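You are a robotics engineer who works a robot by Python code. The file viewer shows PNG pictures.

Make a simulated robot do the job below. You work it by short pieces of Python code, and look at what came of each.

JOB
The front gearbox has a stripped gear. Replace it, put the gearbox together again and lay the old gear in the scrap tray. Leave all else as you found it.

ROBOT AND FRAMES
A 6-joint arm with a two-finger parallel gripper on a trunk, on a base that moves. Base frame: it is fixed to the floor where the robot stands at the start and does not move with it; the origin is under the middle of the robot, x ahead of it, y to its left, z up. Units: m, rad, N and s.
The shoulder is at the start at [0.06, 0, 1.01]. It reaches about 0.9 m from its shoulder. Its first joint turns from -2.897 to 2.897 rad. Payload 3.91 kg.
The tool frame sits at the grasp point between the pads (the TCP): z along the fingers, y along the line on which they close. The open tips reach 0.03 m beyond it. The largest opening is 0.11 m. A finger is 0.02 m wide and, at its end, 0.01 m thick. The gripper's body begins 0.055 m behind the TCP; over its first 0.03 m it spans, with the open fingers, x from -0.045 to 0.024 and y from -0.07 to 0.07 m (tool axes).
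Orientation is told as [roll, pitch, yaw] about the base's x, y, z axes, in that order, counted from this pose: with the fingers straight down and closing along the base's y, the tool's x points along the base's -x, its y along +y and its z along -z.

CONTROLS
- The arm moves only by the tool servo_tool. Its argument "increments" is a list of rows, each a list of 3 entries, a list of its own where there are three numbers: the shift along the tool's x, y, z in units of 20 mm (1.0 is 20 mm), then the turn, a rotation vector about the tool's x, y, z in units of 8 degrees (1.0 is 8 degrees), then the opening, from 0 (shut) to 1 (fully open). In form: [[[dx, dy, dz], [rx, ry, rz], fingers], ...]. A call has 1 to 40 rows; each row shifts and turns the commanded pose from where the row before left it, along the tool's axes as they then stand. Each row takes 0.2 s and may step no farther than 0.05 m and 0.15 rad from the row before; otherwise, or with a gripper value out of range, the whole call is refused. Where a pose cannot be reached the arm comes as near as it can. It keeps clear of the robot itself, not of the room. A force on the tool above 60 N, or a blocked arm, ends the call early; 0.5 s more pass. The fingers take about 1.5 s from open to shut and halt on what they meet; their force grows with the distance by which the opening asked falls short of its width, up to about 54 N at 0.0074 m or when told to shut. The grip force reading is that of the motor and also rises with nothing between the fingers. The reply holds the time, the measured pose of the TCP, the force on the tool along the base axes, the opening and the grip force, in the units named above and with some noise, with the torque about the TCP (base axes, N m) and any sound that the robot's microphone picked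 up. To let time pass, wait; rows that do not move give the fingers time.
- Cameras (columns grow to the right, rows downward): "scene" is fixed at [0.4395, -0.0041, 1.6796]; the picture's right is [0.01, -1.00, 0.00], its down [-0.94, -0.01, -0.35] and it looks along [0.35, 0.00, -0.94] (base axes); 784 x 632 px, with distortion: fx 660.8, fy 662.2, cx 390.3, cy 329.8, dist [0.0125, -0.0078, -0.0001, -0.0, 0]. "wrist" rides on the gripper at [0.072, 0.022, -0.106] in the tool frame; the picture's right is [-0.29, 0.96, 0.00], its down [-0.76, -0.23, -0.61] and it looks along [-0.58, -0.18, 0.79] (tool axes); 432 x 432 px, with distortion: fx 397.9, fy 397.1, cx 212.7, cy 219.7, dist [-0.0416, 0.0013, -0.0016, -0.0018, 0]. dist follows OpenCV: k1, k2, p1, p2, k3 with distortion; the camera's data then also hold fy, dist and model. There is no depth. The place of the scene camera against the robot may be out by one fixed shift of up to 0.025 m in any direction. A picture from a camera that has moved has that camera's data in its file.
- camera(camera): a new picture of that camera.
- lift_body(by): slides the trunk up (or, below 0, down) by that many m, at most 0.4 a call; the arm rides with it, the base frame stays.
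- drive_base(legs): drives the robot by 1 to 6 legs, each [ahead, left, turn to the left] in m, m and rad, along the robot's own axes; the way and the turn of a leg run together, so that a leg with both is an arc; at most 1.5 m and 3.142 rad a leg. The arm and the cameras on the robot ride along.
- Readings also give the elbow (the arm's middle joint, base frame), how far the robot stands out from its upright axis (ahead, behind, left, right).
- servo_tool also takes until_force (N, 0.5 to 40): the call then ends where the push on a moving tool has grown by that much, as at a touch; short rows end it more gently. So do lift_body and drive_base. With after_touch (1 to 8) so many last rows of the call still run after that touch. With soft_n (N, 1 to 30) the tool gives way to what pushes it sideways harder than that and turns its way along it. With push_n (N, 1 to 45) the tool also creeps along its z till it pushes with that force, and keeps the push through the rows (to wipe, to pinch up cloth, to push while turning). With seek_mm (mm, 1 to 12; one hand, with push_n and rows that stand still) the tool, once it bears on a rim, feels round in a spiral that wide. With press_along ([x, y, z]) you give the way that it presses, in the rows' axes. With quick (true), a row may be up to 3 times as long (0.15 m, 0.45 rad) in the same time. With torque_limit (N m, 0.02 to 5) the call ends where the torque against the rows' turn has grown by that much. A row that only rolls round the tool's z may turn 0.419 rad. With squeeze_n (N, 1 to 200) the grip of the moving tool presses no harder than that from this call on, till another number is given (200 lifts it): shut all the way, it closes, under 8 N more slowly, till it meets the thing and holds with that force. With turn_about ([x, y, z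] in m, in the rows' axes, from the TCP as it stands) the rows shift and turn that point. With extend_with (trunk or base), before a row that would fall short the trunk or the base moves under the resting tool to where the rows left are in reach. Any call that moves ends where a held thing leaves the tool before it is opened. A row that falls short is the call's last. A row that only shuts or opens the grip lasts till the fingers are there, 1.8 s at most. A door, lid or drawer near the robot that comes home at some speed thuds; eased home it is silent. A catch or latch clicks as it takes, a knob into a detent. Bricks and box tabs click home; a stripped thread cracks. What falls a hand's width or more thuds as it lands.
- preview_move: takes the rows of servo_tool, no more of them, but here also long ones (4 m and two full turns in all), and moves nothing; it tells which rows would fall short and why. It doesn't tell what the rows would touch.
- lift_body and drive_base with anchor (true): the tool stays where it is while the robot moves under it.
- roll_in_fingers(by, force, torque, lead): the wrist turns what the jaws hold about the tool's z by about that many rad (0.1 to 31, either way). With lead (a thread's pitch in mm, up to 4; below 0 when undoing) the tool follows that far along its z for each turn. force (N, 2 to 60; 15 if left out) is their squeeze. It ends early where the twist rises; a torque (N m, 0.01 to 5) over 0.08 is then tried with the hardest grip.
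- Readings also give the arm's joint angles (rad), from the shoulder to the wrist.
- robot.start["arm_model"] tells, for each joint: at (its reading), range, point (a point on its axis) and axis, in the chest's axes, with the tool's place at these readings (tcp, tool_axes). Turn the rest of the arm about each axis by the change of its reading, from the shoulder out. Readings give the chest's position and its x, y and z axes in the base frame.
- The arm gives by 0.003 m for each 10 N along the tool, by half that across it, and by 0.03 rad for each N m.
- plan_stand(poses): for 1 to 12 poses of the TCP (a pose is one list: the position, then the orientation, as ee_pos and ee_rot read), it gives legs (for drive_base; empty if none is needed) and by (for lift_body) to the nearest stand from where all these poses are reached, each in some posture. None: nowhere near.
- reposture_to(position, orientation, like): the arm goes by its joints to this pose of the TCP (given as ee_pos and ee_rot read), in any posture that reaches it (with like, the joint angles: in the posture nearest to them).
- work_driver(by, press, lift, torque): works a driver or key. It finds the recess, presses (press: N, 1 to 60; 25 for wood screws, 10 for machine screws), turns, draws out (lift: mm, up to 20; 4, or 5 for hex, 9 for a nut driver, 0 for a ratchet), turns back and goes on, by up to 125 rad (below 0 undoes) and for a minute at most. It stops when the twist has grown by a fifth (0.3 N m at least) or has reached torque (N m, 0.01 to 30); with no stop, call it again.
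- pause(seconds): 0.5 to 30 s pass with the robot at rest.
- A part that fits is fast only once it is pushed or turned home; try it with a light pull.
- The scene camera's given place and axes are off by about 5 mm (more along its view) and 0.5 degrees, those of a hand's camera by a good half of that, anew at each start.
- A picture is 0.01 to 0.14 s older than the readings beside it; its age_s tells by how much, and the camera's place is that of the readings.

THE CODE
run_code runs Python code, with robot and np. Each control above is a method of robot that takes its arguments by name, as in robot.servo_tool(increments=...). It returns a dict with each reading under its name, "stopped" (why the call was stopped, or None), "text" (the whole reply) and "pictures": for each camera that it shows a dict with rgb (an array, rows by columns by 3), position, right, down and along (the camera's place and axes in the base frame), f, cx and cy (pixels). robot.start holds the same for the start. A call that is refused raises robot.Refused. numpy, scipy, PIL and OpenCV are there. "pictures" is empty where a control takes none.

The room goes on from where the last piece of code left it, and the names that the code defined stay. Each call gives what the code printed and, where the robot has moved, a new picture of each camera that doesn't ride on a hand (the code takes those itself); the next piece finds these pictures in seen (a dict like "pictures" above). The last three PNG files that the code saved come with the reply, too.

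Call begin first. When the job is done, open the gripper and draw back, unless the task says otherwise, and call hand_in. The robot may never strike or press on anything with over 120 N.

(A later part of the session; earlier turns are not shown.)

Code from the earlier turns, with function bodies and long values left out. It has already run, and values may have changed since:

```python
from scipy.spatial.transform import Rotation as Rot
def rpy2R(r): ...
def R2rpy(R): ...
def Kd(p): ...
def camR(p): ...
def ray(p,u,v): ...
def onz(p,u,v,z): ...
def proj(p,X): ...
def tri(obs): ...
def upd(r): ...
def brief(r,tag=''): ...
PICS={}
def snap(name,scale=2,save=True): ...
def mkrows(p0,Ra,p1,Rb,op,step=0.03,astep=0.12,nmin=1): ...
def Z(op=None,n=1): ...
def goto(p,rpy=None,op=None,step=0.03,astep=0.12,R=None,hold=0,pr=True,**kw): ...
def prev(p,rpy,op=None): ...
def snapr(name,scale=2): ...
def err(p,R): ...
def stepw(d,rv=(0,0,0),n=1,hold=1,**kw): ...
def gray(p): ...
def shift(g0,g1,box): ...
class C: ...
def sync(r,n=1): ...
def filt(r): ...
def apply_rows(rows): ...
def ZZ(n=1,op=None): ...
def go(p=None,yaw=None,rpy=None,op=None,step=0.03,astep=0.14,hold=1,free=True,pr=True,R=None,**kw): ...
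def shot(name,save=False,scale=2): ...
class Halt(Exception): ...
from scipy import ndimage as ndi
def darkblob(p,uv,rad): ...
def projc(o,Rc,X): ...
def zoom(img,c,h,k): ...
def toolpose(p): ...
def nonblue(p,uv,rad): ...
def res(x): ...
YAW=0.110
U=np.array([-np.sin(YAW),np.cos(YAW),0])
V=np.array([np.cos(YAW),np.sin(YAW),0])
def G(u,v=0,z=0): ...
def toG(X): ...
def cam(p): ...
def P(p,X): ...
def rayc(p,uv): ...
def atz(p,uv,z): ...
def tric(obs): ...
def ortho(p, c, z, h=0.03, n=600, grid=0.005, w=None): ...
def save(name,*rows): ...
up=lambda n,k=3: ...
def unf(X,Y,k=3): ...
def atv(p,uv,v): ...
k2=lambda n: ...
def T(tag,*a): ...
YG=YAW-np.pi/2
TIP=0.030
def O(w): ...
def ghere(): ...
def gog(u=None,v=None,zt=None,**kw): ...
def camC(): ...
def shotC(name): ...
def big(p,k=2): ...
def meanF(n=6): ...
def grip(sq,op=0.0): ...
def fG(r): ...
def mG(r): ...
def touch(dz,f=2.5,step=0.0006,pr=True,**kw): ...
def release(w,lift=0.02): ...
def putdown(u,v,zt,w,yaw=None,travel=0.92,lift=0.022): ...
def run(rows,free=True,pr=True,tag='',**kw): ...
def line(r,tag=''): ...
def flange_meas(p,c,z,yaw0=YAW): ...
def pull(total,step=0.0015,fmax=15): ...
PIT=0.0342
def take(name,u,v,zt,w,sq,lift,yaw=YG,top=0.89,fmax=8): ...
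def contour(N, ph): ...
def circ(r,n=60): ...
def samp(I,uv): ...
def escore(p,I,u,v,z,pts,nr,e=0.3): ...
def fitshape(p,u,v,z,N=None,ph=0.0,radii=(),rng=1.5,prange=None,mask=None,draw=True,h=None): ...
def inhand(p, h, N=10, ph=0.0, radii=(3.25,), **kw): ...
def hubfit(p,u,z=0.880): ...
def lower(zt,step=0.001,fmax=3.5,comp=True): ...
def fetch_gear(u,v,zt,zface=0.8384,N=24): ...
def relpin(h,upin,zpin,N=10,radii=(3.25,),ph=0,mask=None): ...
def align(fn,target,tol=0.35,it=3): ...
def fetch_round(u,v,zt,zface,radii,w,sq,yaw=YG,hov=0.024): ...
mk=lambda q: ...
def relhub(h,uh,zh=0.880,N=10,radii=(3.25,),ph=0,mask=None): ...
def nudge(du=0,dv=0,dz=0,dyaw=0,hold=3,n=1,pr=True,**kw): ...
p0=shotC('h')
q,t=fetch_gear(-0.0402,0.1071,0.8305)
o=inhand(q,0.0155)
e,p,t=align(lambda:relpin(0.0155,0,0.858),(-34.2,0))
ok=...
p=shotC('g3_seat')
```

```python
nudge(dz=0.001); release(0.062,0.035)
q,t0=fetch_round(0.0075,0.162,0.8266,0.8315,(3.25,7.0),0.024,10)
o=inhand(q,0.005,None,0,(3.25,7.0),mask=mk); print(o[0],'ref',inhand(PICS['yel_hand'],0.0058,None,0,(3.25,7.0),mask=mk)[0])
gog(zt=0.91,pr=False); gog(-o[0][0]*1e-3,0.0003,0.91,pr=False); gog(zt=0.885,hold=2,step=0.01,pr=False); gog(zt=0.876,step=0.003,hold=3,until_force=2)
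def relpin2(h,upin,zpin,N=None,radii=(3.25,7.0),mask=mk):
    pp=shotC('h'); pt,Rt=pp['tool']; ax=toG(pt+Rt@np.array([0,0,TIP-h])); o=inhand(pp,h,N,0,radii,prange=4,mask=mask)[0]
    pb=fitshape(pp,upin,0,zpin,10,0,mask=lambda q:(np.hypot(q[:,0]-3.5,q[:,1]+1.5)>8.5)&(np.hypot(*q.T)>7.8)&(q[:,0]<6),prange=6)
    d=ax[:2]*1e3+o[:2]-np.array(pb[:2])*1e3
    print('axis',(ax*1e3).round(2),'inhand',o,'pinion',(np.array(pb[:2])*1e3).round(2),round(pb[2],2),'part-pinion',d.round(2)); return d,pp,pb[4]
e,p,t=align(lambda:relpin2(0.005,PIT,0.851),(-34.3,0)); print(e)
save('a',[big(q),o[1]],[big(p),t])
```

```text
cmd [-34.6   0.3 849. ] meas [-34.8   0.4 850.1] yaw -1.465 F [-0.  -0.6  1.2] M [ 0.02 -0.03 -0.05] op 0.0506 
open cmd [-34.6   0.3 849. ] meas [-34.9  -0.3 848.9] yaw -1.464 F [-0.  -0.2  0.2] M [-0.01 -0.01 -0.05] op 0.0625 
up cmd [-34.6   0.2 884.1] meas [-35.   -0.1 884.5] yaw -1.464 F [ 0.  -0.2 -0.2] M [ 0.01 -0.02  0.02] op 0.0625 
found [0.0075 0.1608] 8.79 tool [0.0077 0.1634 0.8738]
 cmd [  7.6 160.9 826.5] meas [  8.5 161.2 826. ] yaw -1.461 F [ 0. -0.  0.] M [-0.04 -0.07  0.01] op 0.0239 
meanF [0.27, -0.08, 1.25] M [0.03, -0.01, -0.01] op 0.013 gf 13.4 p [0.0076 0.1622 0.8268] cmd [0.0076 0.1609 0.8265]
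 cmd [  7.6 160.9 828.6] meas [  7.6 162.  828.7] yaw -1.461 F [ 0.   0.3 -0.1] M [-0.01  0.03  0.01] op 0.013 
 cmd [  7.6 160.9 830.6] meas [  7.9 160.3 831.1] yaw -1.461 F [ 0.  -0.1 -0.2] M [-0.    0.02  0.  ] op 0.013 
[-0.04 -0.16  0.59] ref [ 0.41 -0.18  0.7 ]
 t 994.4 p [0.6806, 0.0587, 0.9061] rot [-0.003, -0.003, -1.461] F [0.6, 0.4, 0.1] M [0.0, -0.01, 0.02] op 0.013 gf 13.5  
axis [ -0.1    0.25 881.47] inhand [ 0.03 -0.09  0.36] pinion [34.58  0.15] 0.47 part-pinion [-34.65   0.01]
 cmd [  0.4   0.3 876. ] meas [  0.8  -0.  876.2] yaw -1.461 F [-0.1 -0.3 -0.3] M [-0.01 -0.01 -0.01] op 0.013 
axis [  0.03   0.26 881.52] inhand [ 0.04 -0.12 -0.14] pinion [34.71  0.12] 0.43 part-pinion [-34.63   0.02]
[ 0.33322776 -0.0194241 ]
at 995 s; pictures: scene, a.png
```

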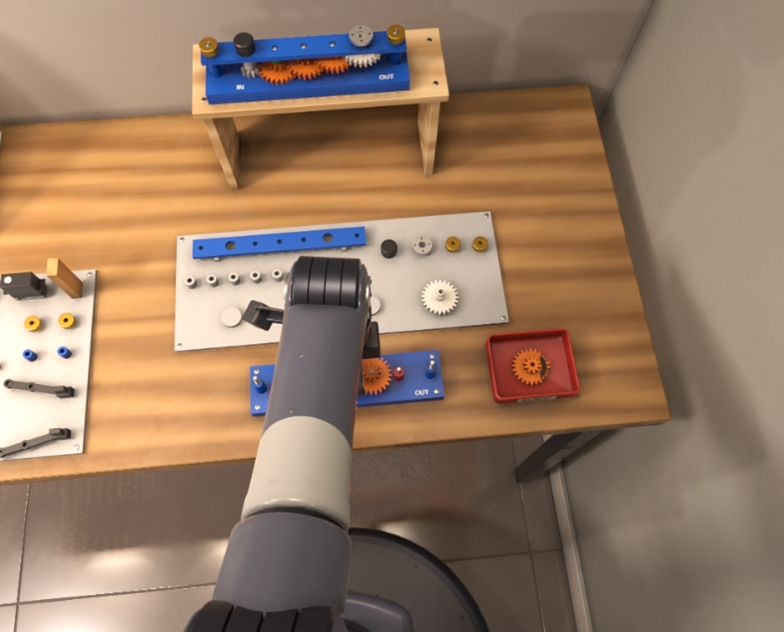

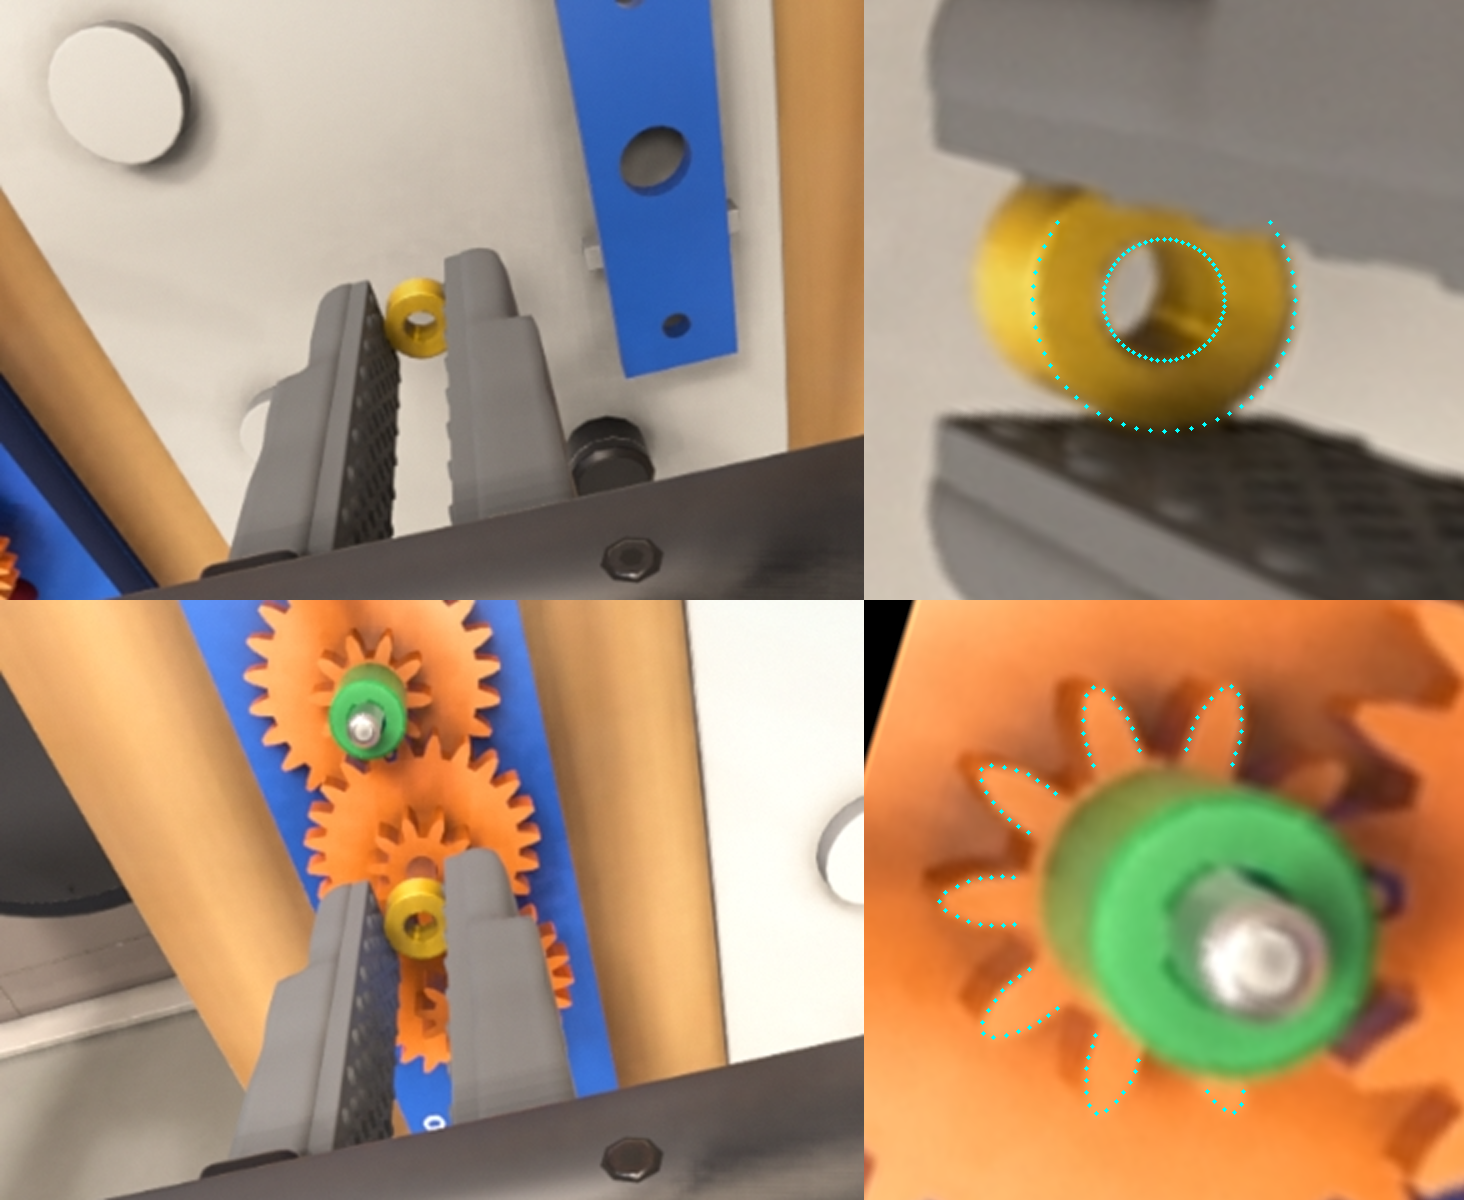

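```python
ok=lower(0.858,0.001,fmax=2.0)
p=shotC('yel_seat'); save('a',[big(PICS['yel_grip']),big(p)])
```

```text
cmd [  0.4   0.3 875. ] meas [  0.6   0.3 875.2] yaw -1.461 F [ 0.1 -0.1 -0.4] M [-0.02 -0.02  0.01] op 0.013 
 cmd [  0.4   0.3 874. ] meas [  1.   -0.1 874.3] yaw -1.461 F [-0.2  0.1  0.2] M [-0.01 -0.02  0.01] op 0.013 
 cmd [  0.4   0.3 873. ] meas [  1.1   0.4 873. ] yaw -1.461 F [-0.1 -0.   0. ] M [ 0.01 -0.01 -0.01] op 0.013 
 cmd [  0.4   0.3 872. ] meas [  0.1   1.4 872. ] yaw -1.461 F [ 0.3 -0.2  0.2] M [ 0.01 -0.01 -0.02] op 0.013 
 cmd [  0.4   0.3 871.1] meas [  0.1   1.4 872. ] yaw -1.461 F [-0.1 -0.1 -0.3] M [-0.04 -0.04  0.  ] op 0.013 
 cmd [  0.4   0.3 870.1] meas [ -1.1   0.6 870.2] yaw -1.461 F [ 0.7 -0.1  0.5] M [ 0.05  0.03 -0.02] op 0.013 
 cmd [  0.4   0.3 869.1] meas [  0.3  -0.7 869.1] yaw -1.461 F [-0.2  0.4 -0.1] M [-0.02  0.01 -0.01] op 0.013 
 cmd [  0.4   0.3 868.1] meas [ -0.2  -0.9 867.9] yaw -1.461 F [1.1 0.7 0.2] M [-0.02  0.03 -0.02] op 0.013 
 cmd [  0.5   0.3 867.1] meas [  0.1  -0.6 867.5] yaw -1.461 F [ 0.2 -0.2  0.2] M [0.   0.   0.02] op 0.013 
 cmd [  0.5   0.3 866.2] meas [  0.9  -0.7 866.6] yaw -1.461 F [ 0.3 -0.1 -0.2] M [ 0.02  0.01 -0.01] op 0.013 
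 cmd [  0.5   0.3 865.2] meas [  1.6  -0.1 865.2] yaw -1.461 F [0.3 0.1 0. ] M [ 0.04 -0.01  0.01] op 0.013 
 cmd [  0.5   0.3 864.1] meas [ -0.5   0.3 863.4] yaw -1.461 F [-0.   0.3 -0. ] M [ 0.04 -0.02  0.  ] op 0.013 
 cmd [  0.5   0.3 863.1] meas [  0.   -0.1 863. ] yaw -1.461 F [1.  0.4 0.2] M [-0.02  0.04 -0.05] op 0.013 
 cmd [  0.5   0.3 862.2] meas [  0.3   0.3 862.7] yaw -1.461 F [ 0.1 -0.  -0.3] M [0.01 0.01 0.01] op 0.013 
 cmd [  0.5   0.3 861.2] meas [ -1.2   1.2 861.5] yaw -1.461 F [ 1.2 -0.4 -0. ] M [0.04 0.04 0.02] op 0.013 
 cmd [  0.6   0.3 860.1] meas [  0.7  -0.5 859.8] yaw -1.461 F [0.1 0.1 0.3] M [ 0.04  0.02 -0.01] op 0.013 
 cmd [  0.6   0.3 859.1] meas [  0.2  -1.  859.7] yaw -1.461 F [0.8 0.5 2.5] M [-0.01  0.01 -0.02] op 0.013 
resistance
at 1014 s; pictures: scene, a.png
```

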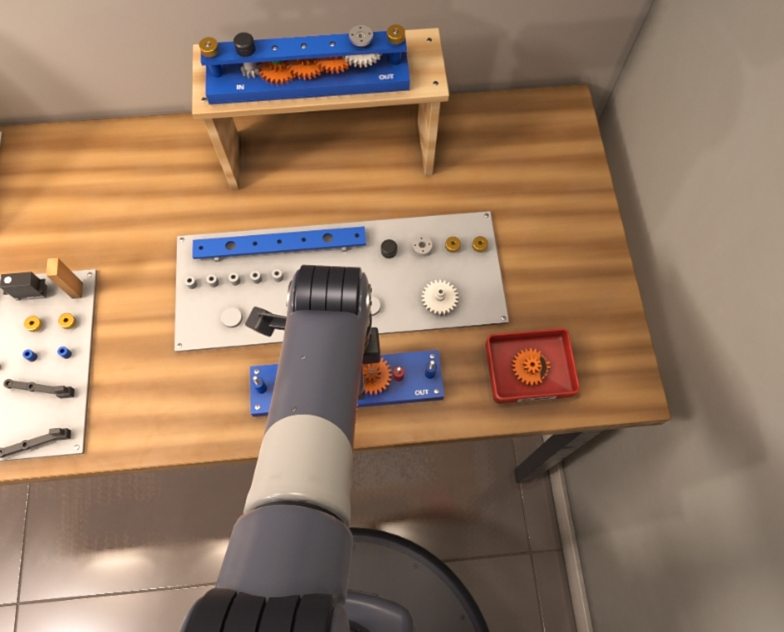

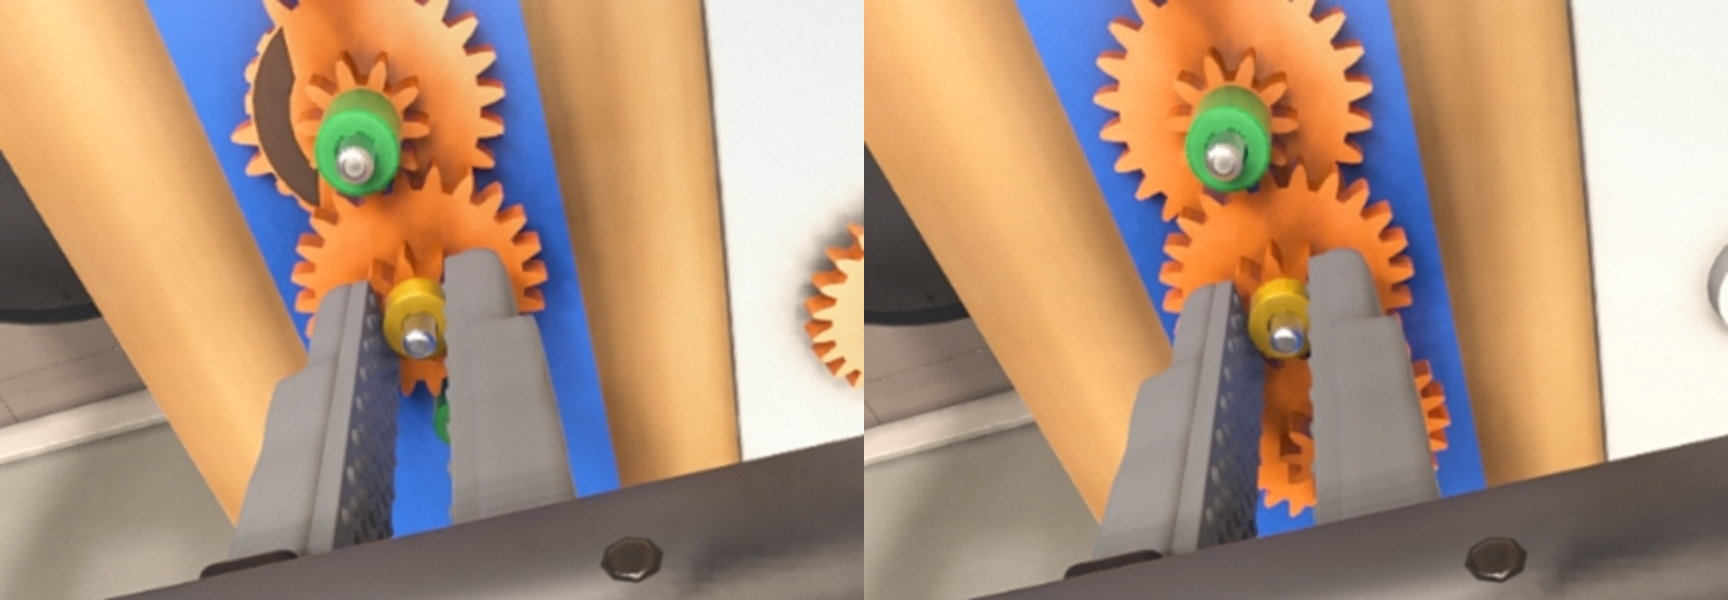

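```python
nudge(dz=0.001); release(0.024,0.03)
q,t0=fetch_gear(-0.1351,0.1075,0.8303)
gog(zt=0.91,pr=False); gog(-2*PIT,0.0003,0.91,pr=False); gog(zt=0.885,hold=2,step=0.01,pr=False); gog(zt=0.873,step=0.003,hold=3,until_force=2)
pp=shotC('h'); o=inhand(pp,0.0081,24,np.radians(7.5),(),prange=4); o2=inhand(pp,0.0240,None,0,(3.15,5.0))
print(o[0],o2[0],'ref',inhand(PICS['white_clear'],0.0086,24,np.radians(7.5),(),prange=4)[0],inhand(PICS['white_clear'],0.0245,None,0,(3.15,5.0))[0])
e,p,t=align(lambda:relpin(0.0081,-PIT,0.865,24,(),np.radians(7.5)),(-34.3,0)); print(e)
save('a',[t0,o[1],o2[1]],[big(p),t])
```

```text
cmd [  0.6   0.3 860.1] meas [  0.6  -0.6 859.7] yaw -1.461 F [-0.1  0.1  1.3] M [ 0.05 -0.03  0.  ] op 0.013 
open cmd [  0.6   0.3 860.1] meas [  0.9  -0.2 859.4] yaw -1.461 F [0.2 0.  0.4] M [ 0.   -0.01  0.02] op 0.0242 
up cmd [  0.6   0.3 890.1] meas [  0.1   0.7 889.9] yaw -1.461 F [0.4 0.3 0. ] M [-0.03 -0.    0.  ] op 0.0242 
found [-0.1356  0.1069  7.6521] tool [-0.1352  0.1074  0.8898]
 cmd [-135.5  106.9  830.4] meas [-134.9  107.4  830.9] yaw -1.459 F [-0.2  0.1 -0. ] M [-0.    0.01  0.  ] op 0.0623 
meanF [0.26, 0.28, 1.06] M [0.0, -0.05, 0.01] op 0.0503 gf 13.5 p [-0.1347  0.1079  0.8313] cmd [-0.1355  0.1069  0.8304]
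 cmd [-135.5  106.9  832.3] meas [-134.2  107.3  832.2] yaw -1.462 F [ 0.   0.2 -0.3] M [0.01 0.02 0.02] op 0.0503 
 cmd [-135.5  106.9  834.3] meas [-134.   107.7  833.6] yaw -1.462 F [ 0.1 -0.3 -0.2] M [-0.01  0.01  0.  ] op 0.0503 
 t 1037.4 p [0.6877, -0.0096, 0.9036] rot [0.001, 0.0, -1.459] F [0.9, 0.1, -0.7] M [0.02, 0.0, -0.03] op 0.0503 gf 13.3  
[-0.55 -0.06  7.55] [-0.86 -0.17  0.14] ref [ 0.24 -0.04  7.43] [-0.14 -0.03  0.43]
axis [-68.34   0.01 881.32] inhand [-0.54 -0.06  7.55] pinion [-34.24  -0.24] 0.13 part-pinion [-34.64   0.19] handyaw 0.11
[ 0.34236816 -0.19068132]
at 1037 s; pictures: scene, a.png
```

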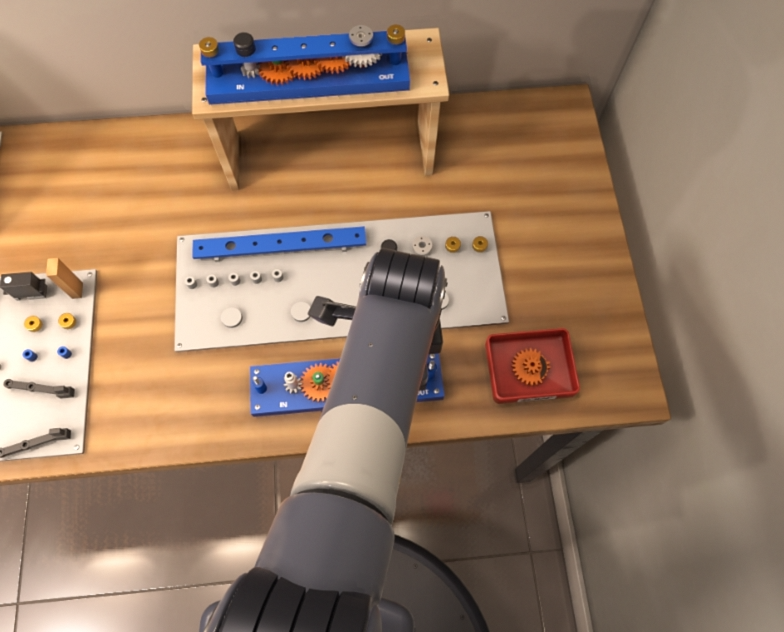

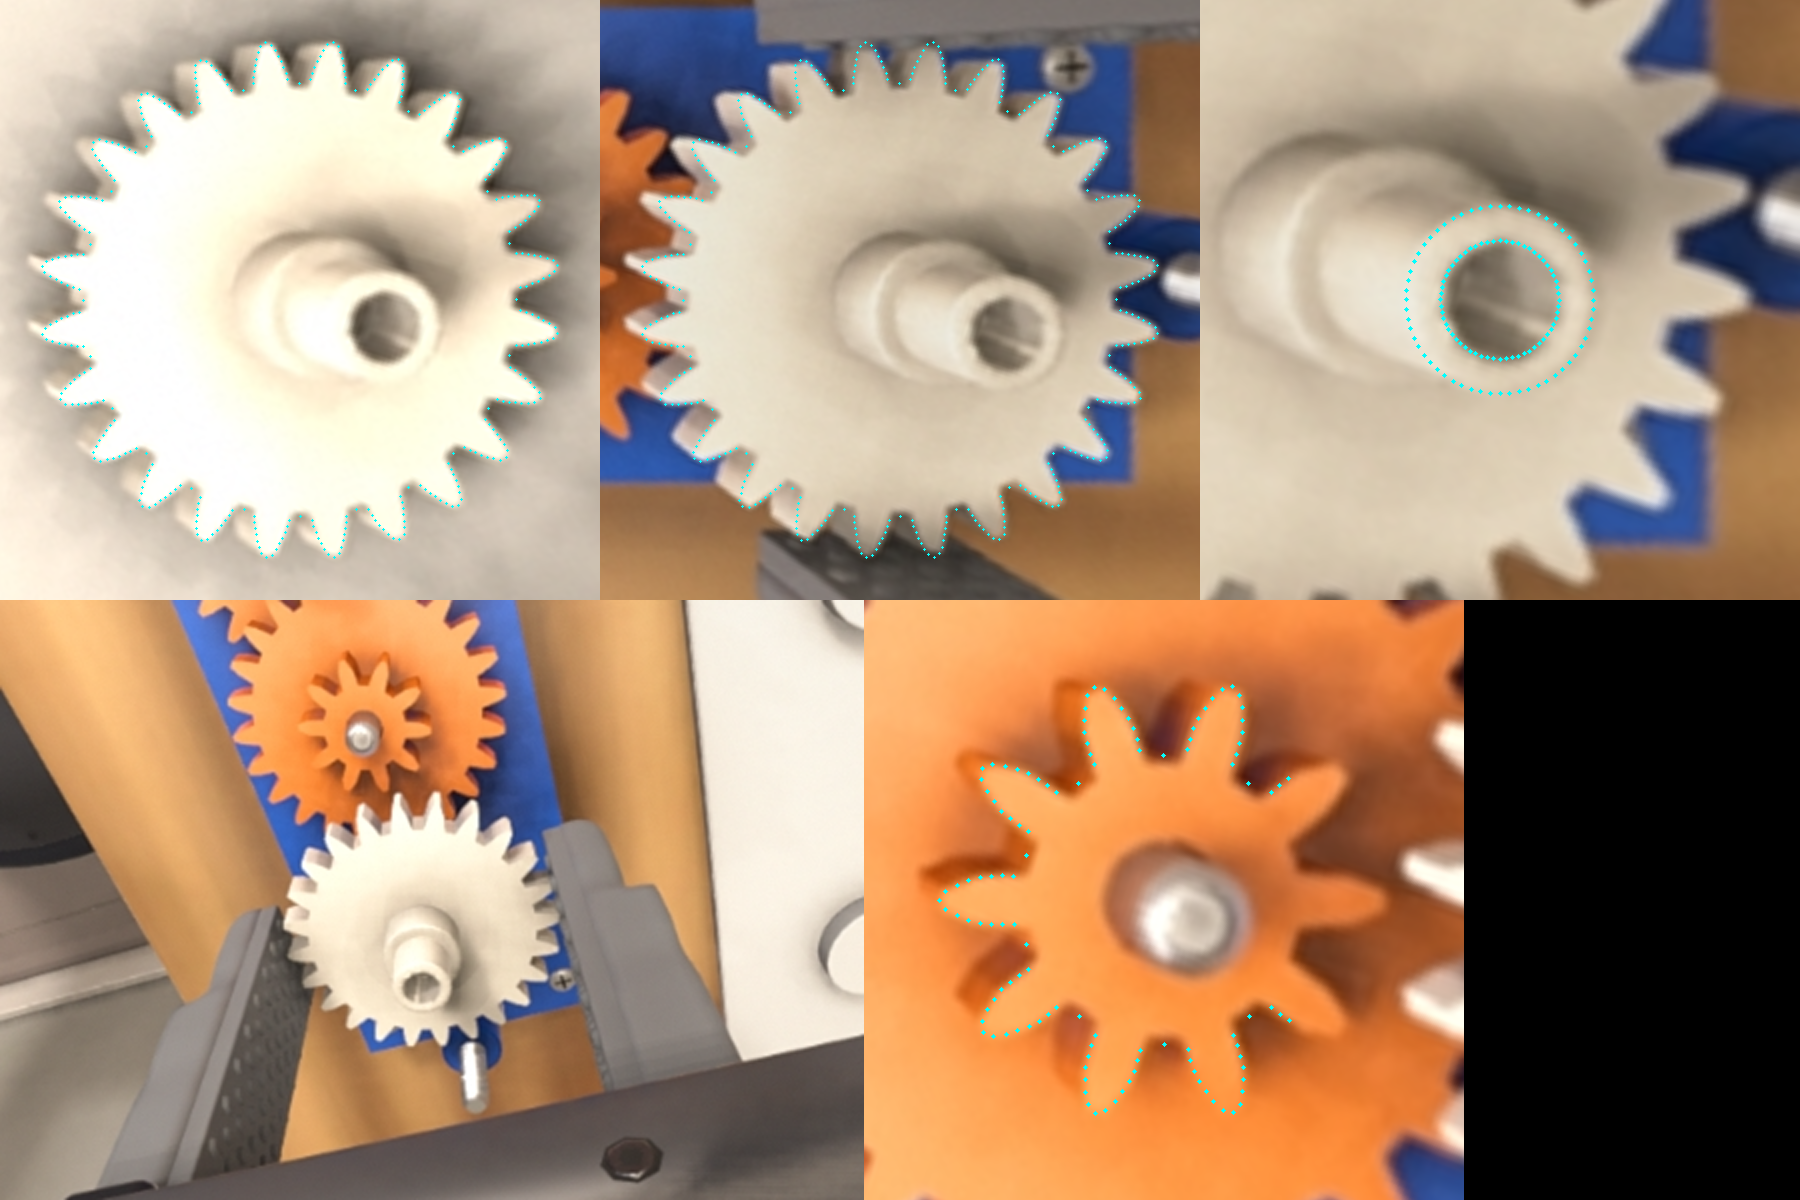

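```python
nudge(du=0.0004,dv=-0.0002)
ok=lower(0.854,0.001,fmax=2.6)
p=shotC('white_seat'); save('a',[big(PICS['white_grip']),big(p)])
```

```text
cmd [-67.9  -0.1 873. ] meas [-68.   -0.4 873.7] yaw -1.459 F [-0.3 -0.3 -0.1] M [ 0.02  0.01 -0.01] op 0.0503 
 cmd [-67.9  -0.1 872.1] meas [-67.3  -0.8 873.1] yaw -1.459 F [-0.1  0.1 -0.1] M [0.02 0.01 0.01] op 0.0503 
 cmd [-67.9  -0.1 871.1] meas [-67.1   0.2 871. ] yaw -1.459 F [ 0.2  0.  -0.1] M [ 0.03 -0.01  0.03] op 0.0503 
 cmd [-67.9  -0.1 870.2] meas [-67.9   0.9 870.9] yaw -1.459 F [-0.  -0.  -0.2] M [0.01 0.02 0.04] op 0.0503 
 cmd [-67.9  -0.1 869.2] meas [-68.2   0.1 870.1] yaw -1.459 F [ 0.2  0.1 -0.2] M [0.02 0.01 0.  ] op 0.0503 
 cmd [-67.9  -0.1 868.2] meas [-67.5  -0.4 867.6] yaw -1.46 F [ 0.3 -0.2  0.1] M [ 0.   -0.04  0.03] op 0.0503 
 cmd [-67.9  -0.1 867.2] meas [-69.4   0.2 867.6] yaw -1.459 F [ 0.2  0.2 -0.2] M [-0.    0.01  0.03] op 0.0503 
 cmd [-67.9  -0.1 866.3] meas [-69.3   0.5 867.1] yaw -1.459 F [ 0.  -0.3 -0.3] M [0.01 0.01 0.03] op 0.0503 
 cmd [-67.9  -0.1 865.3] meas [-68.3   0.6 865.7] yaw -1.459 F [ 0.6  0.1 -0.2] M [-0.    0.01  0.  ] op 0.0503 
 cmd [-67.9  -0.1 864.3] meas [-67.8   1.1 864.1] yaw -1.462 F [ 0.4 -0.4 -0.6] M [ 0.01  0.01 -0.01] op 0.0503 
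 cmd [-67.9  -0.1 863.3] meas [-67.6  -1.  862.9] yaw -1.46 F [-0.1  0.1 -0.3] M [-0.02 -0.01 -0.03] op 0.0503 
 cmd [-67.9  -0.1 862.3] meas [-68.7   1.1 862.5] yaw -1.46 F [-0.   0.3 -0. ] M [ 0.01 -0.02  0.02] op 0.0503 
 cmd [-67.9  -0.1 861.2] meas [-67.5   0.6 860.5] yaw -1.46 F [ 0.2 -0.1 -0.3] M [-0.01 -0.01  0.02] op 0.0503 
 cmd [-67.9  -0.1 860.1] meas [-67.9  -1.  858.5] yaw -1.459 F [0.2 0.3 0. ] M [-0.01  0.01 -0.01] op 0.0503 
 cmd [-67.9  -0.1 859.1] meas [-67.9  -1.  858.5] yaw -1.459 F [-0.1  0.5  0. ] M [-0.02 -0.03 -0.01] op 0.0503 
 cmd [-67.9  -0.1 858.1] meas [-67.6  -0.1 857.9] yaw -1.46 F [0.5 0.2 0.1] M [-0.01  0.01  0.04] op 0.0503 
 cmd [-67.9  -0.1 857.1] meas [-67.4   0.4 857.5] yaw -1.459 F [-0.   0.3 -0.4] M [ 0.02 -0.01  0.01] op 0.0503 
 cmd [-67.9  -0.1 856.2] meas [-67.    0.3 857.2] yaw -1.461 F [-0.2 -0.4  0. ] M [ 0.    0.   -0.02] op 0.0503 
 cmd [-67.9  -0.1 855.2] meas [-68.8   0.6 855.7] yaw -1.459 F [0.4 0.1 2.6] M [ 0.03  0.04 -0.02] op 0.0503 
 cmd [-67.9  -0.1 854.2] meas [-68.8   0.6 855.7] yaw -1.459 F [0.3 0.3 2.4] M [0.   0.   0.04] op 0.0503 
 cmd [-67.9  -0.1 854. ] meas [-68.8   0.6 855.7] yaw -1.459 F [0.4 0.5 2.5] M [0.01 0.01 0.01] op 0.0503
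at 1060 s; pictures: scene, a.png
```

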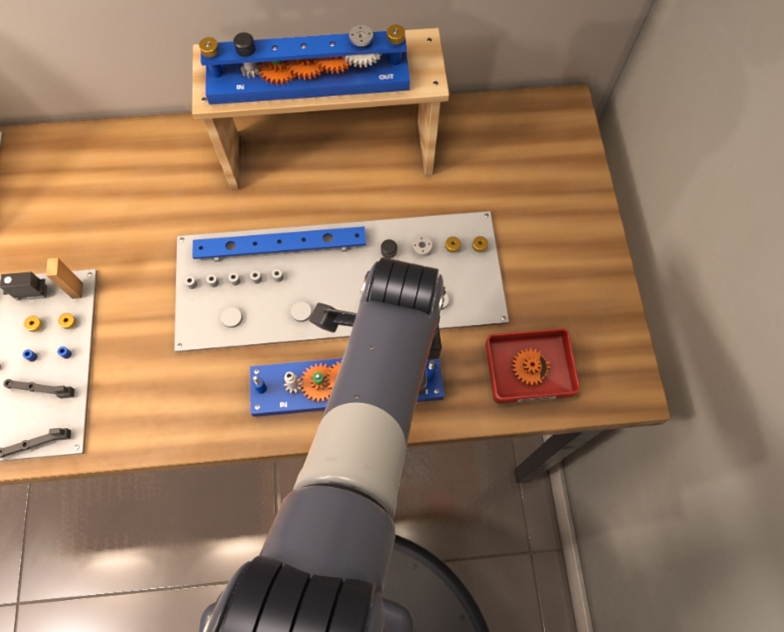

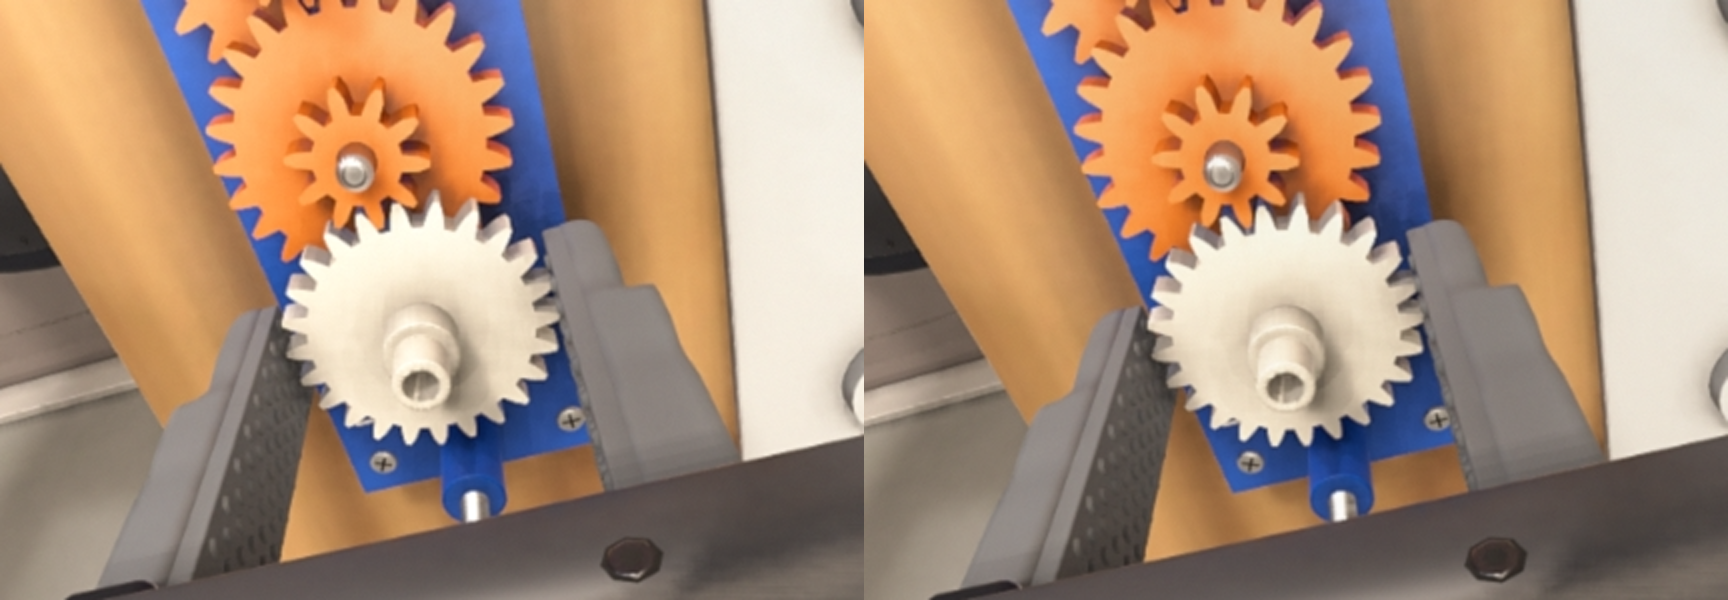

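```python
nudge(dz=0.0015); release(0.062,0.04)
gog(zt=0.92,pr=False); gog(0.03,0.02,0.92,yaw=YAW,op=1.0,hold=2,pr=False); shotC('n3')
gog(-0.05,0.02,0.92,hold=2,pr=False); shotC('n4')
gog(0.0803,0.17,0.90,yaw=YG,op=O(0.038),pr=False); gog(0.0803,0.213,0.88,step=0.01,pr=False); gog(zt=0.85,hold=3,pr=False)
q=shotC('h')
fs=[fitshape(q,0.0803+k*PIT,0.213,0.838,None,0,(3.5,),h=0.008) for k in(1,0,-1)]
for f in fs: print(np.round(f[:2],4))
save('a',[big(PICS['o3']),big(PICS['n3'])],[big(PICS['o4']),big(PICS['n4'])]); save('b',[big(q)],[f[4] for f in fs])
```

```text
cmd [-67.9  -0.1 855.5] meas [-68.8   0.6 855.7] yaw -1.459 F [0.3 0.4 2.8] M [-0.    0.03 -0.02] op 0.0503 
open cmd [-67.9  -0.1 855.5] meas [-68.8  -0.2 855.5] yaw -1.459 F [ 0.3 -0.1  0.6] M [-0.    0.03 -0.02] op 0.0623 
up cmd [-68.   -0.  895.6] meas [-68.6   0.8 896.9] yaw -1.459 F [0.1 0.3 0.1] M [-0.03  0.02 -0.02] op 0.0623 
[0.1144 0.213 ]
[0.0803 0.213 ]
[0.0463 0.2129]
at 1077 s; pictures: scene, a.png, b.png
```

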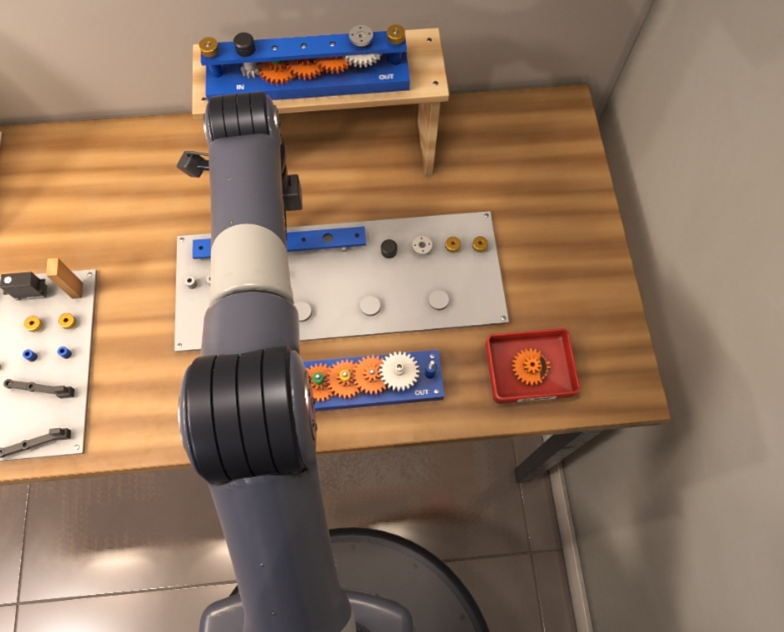

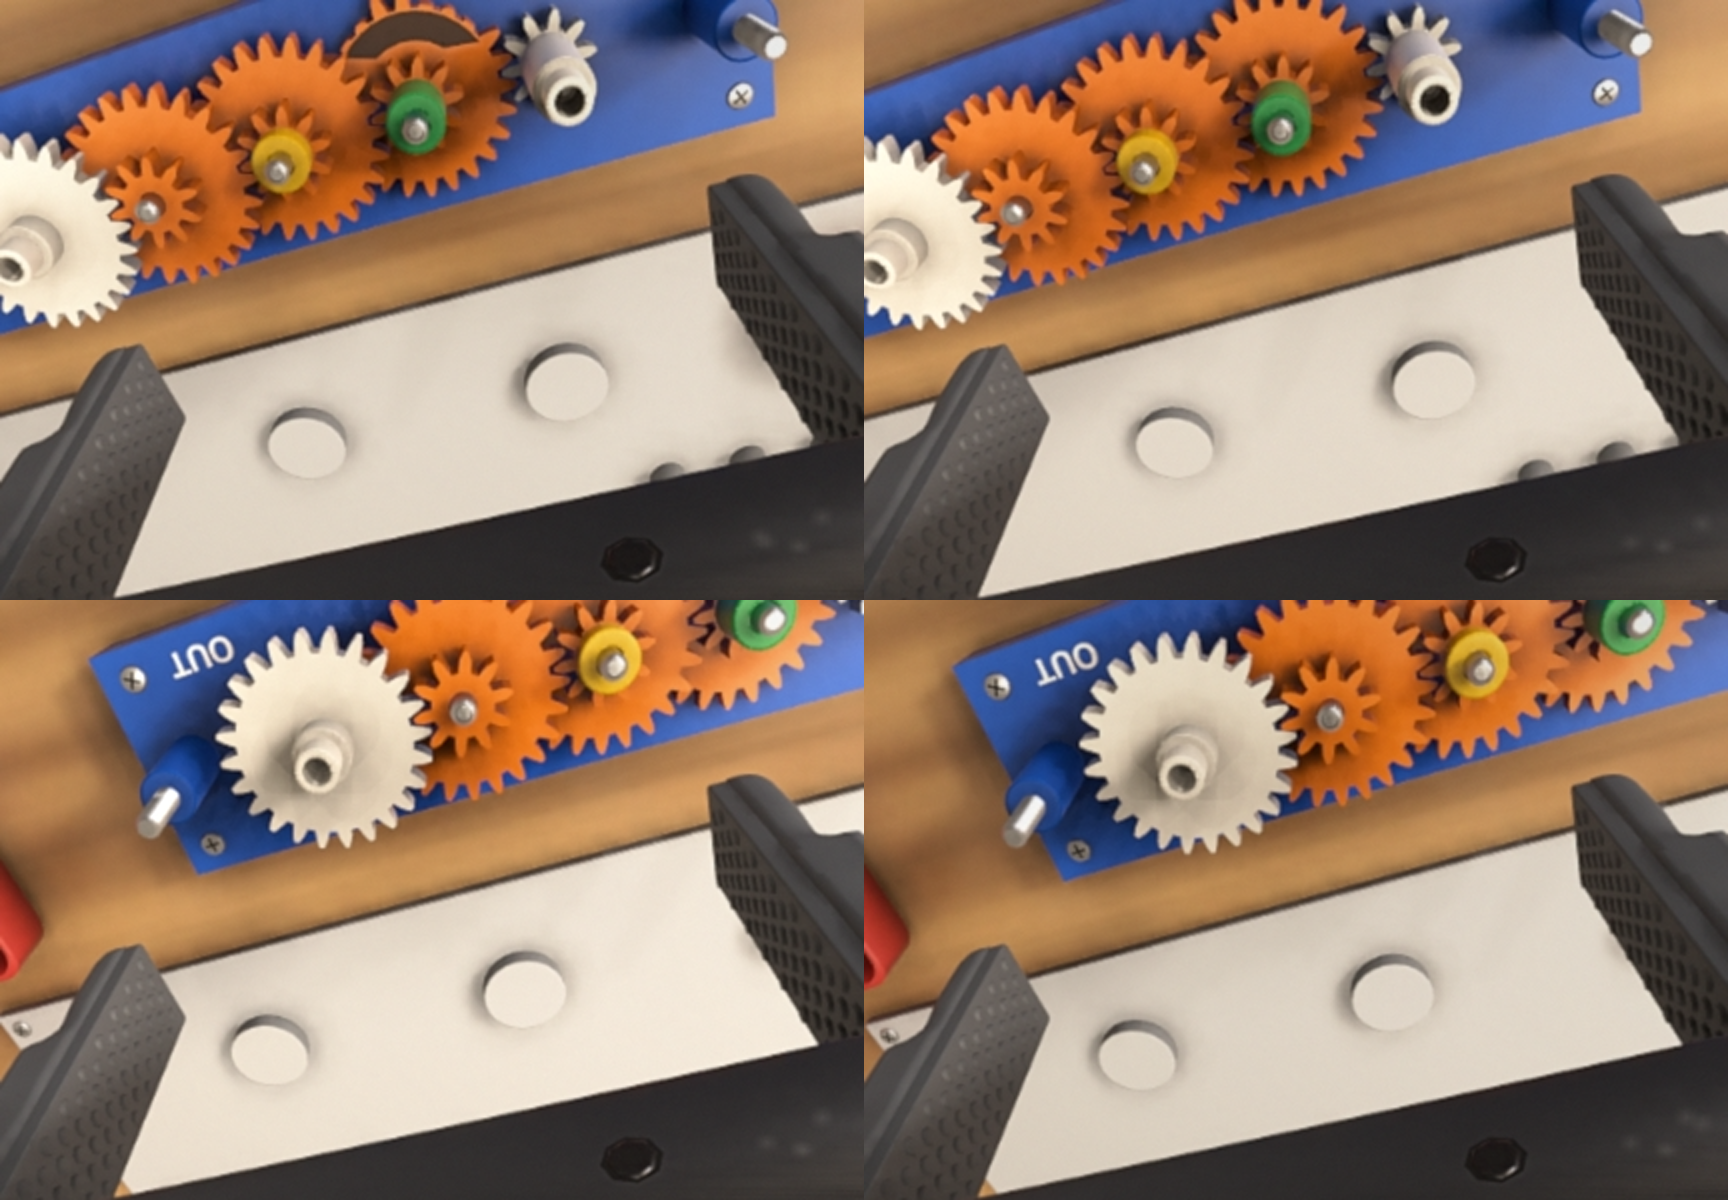

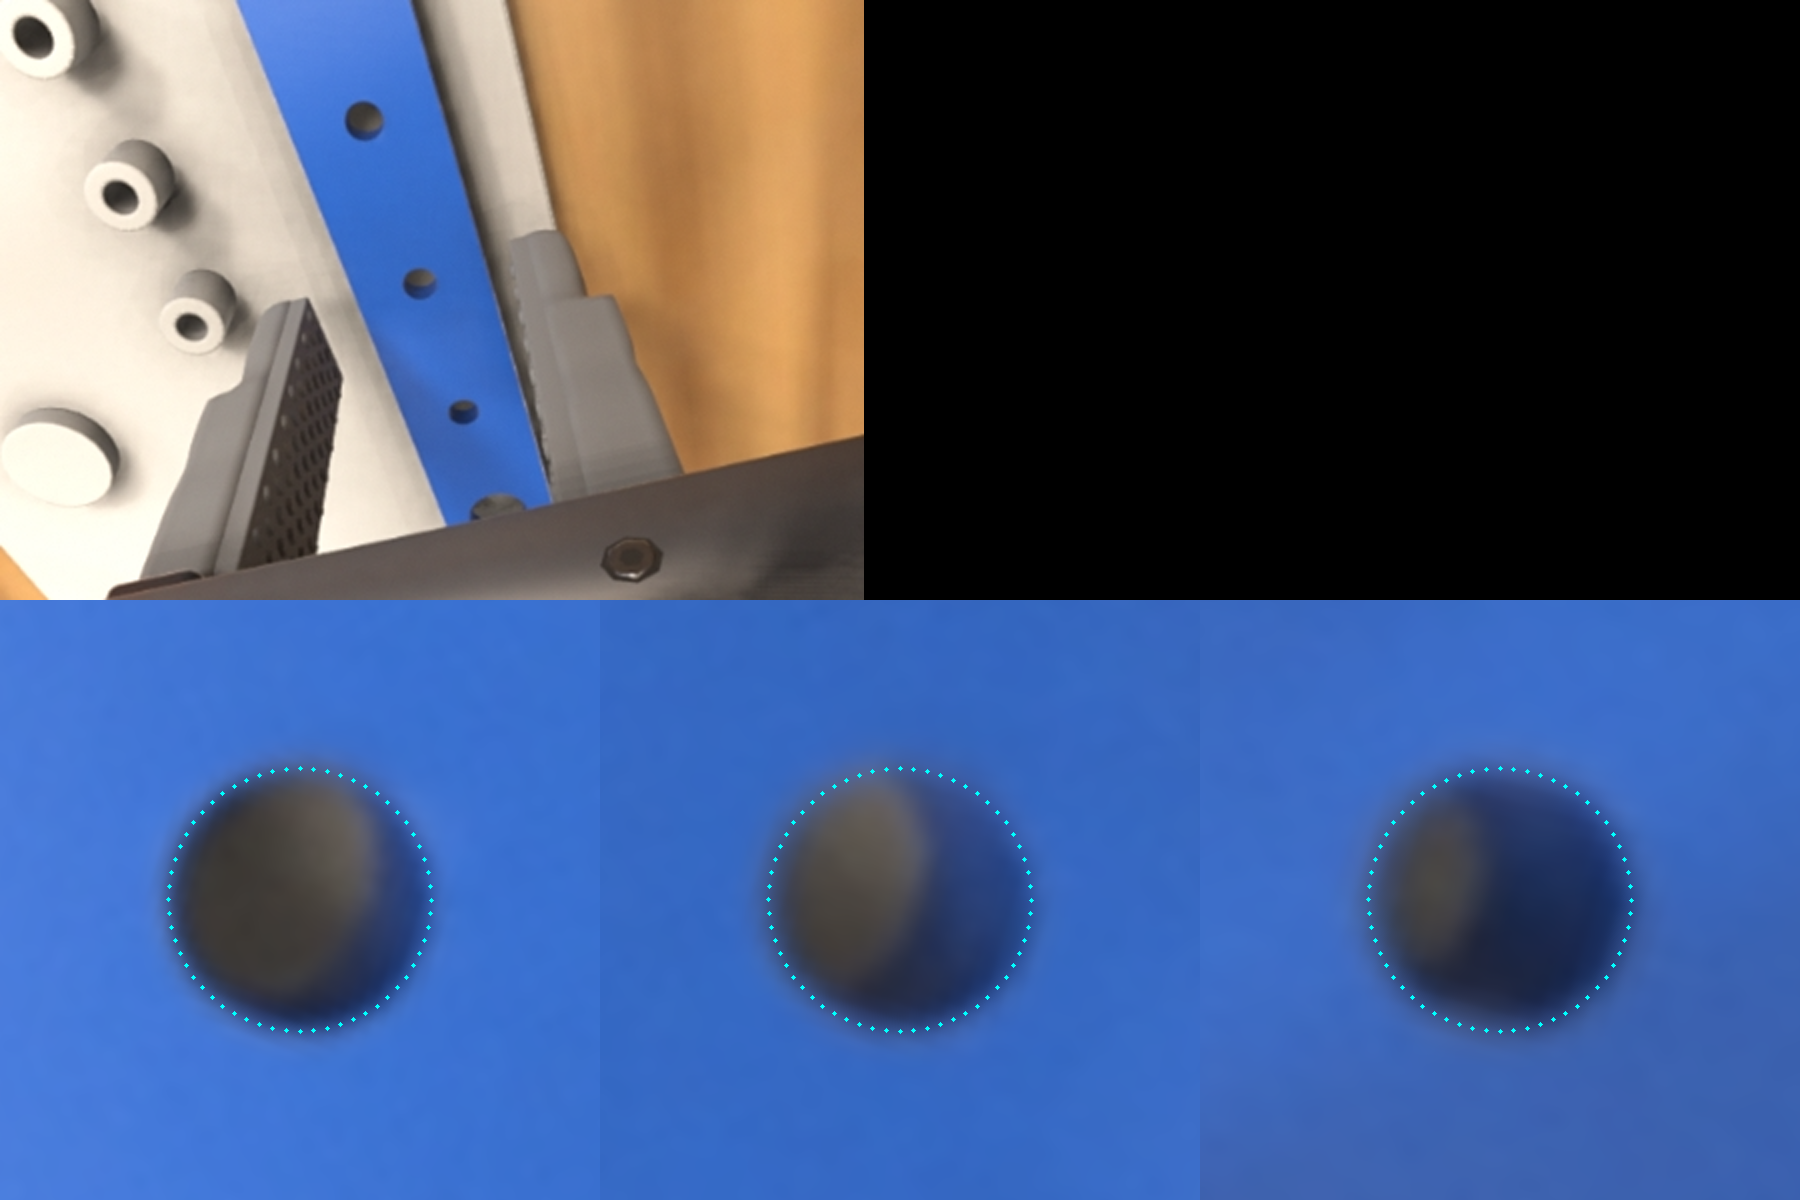

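```python
r=gog(0.0803,0.213,0.8296,step=0.003,until_force=3,hold=2,pr=False); line(r)
if r['stopped']: raise Halt('x')
grip(35); pull(0.004,0.002,6)
gog(zt=0.895,step=0.01,pr=False); gog(0.08,0.17,0.905,step=0.02,pr=False); gog(0.0003,0.0003,0.905,step=0.02,hold=2,pr=False)
gog(zt=0.887,step=0.003,hold=3,until_force=2)
def edgeline(p,v0,z,us,rng=0.003):
    I=p['rgb'].astype(float); vs=np.arange(-rng,rng,0.00005); out=[]
    for u in us:
        uv=P(p,np.array([G(u,v0+d,z) for d in vs])); s_=samp(I,uv); b=(s_[:,2]-s_[:,0])
        g=np.abs(ndi.gaussian_filter1d(b,6,order=1)); out.append(v0+vs[g.argmax()])
    us=np.array(us);out=np.array(out); keep=np.ones(len(us),bool)
    for it in range(4):
        c=np.polyfit(us[keep],out[keep],1); e=out-np.polyval(c,us); keep=np.abs(e)<max(2*e[keep].std(),0.0001)
    return c,e[keep].std()
def bridgecheck(pp,h=0.0085):
    pt,Rt=pp['tool']; ax=toG(pt+Rt@np.array([0,0,TIP-h]))
    fs=[fitshape(pp,ax[0]+k*PIT,ax[1],ax[2],None,0,(3.5,),h=0.008,draw=False) for k in(1,0,-1)]
    H=np.array([f[:2] for f in fs])*1e3
    g=fitshape(pp,PIT,0,0.8435,24,np.radians(7.5),mask=lambda q:(q[:,1]>13)&(q[:,0]<14),prange=1.5)
    c,sd=edgeline(pp,0.032,0.837,np.linspace(-0.005,0.065,36))
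    c2,sd2=edgeline(pp,ax[1]-0.014,ax[2],np.linspace(0.018,0.055,20))
    print('axis',(ax*1e3).round(2),'holes',H.round(2).tolist(),'g1',np.round(np.array(g[:2])*1e3,2),round(g[2],2))
    print('   hole1-g1',(H[0]-np.array(g[:2])*1e3).round(2),'hole slope',round((H[0,1]-H[2,1])/68.4*1e3,1),'base edge slope',round(c[0]*1e3,1),'v',round(c[1]*1e3,2),round(sd*1e3,2),'hole v - edge v',round(H[1,1]-c[1]*1e3,2),'yaw',round(R2rpy(Rt)[2],4),'spacing',(H[0,0]-H[1,0]).round(2),(H[1,0]-H[2,0]).round(2))
    return g[4]
p=shotC('h')
for n in('bridge_grip','bridge_887'): print(n); t0=bridgecheck(PICS[n])
print('now'); t=bridgecheck(p)
save('a',[big(PICS['bridge_887']),big(p)],[t0,t])
```

```text
cmd [ 80.3 213.1 829.7] meas [ 79.8 214.8 830.4] yaw -1.462 F [-0.2 -0.6 -0.2] M [-0.04 -0.02  0.02] op 0.0379 
meanF [-0.23, 0.1, -0.01] M [-0.03, 0.02, -0.04] op 0.0272 gf 31.2 p [0.0802 0.2145 0.8307] cmd [0.0803 0.2131 0.8297]
 cmd [ 80.3 213.1 831.7] meas [ 80.5 213.5 832.1] yaw -1.463 F [-0.1  0.5 -0.3] M [-0.    0.01  0.01] op 0.0272 
 cmd [ 80.3 213.1 833.7] meas [ 78.2 213.9 833.4] yaw -1.463 F [ 0.1  0.  -0.3] M [0.01 0.02 0.03] op 0.0272 
 t 1091.8 p [0.6804, 0.0581, 0.9176] rot [0.004, -0.004, -1.463] F [-0.7, 0.0, -0.1] M [0.02, 0.02, 0.0] op 0.0272 gf 31.4  
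bridge_grip
axis [  0.54   0.49 871.61] holes [[33.91, 0.25], [-0.33, 0.26], [-34.63, 0.28]] g1 [34.19 -0.28] 7.72
   hole1-g1 [-0.28  0.52] hole slope -0.5 base edge slope 4.7 v 31.83 0.08 hole v - edge v -31.57 yaw -1.4622 spacing 34.24 34.3
bridge_887
axis [  0.52   0.29 895.35] holes [[33.83, 0.1], [-0.4, 0.05], [-34.64, 0.08]] g1 [33.75 -0.8 ] 8.85
   hole1-g1 [0.08 0.9 ] hole slope 0.3 base edge slope 5.2 v 31.29 0.07 hole v - edge v -31.24 yaw -1.4629 spacing 34.22 34.24
now
axis [ -0.18   0.11 895.81] holes [[33.96, 0.01], [-0.12, -0.01], [-34.26, -0.02]] g1 [33.98 -0.59] 9.64
   hole1-g1 [-0.02  0.6 ] hole slope 0.4 base edge slope -1.2 v 31.55 0.04 hole v - edge v -31.56 yaw -1.4631 spacing 34.08 34.14
at 1092 s; pictures: scene, a.png
```

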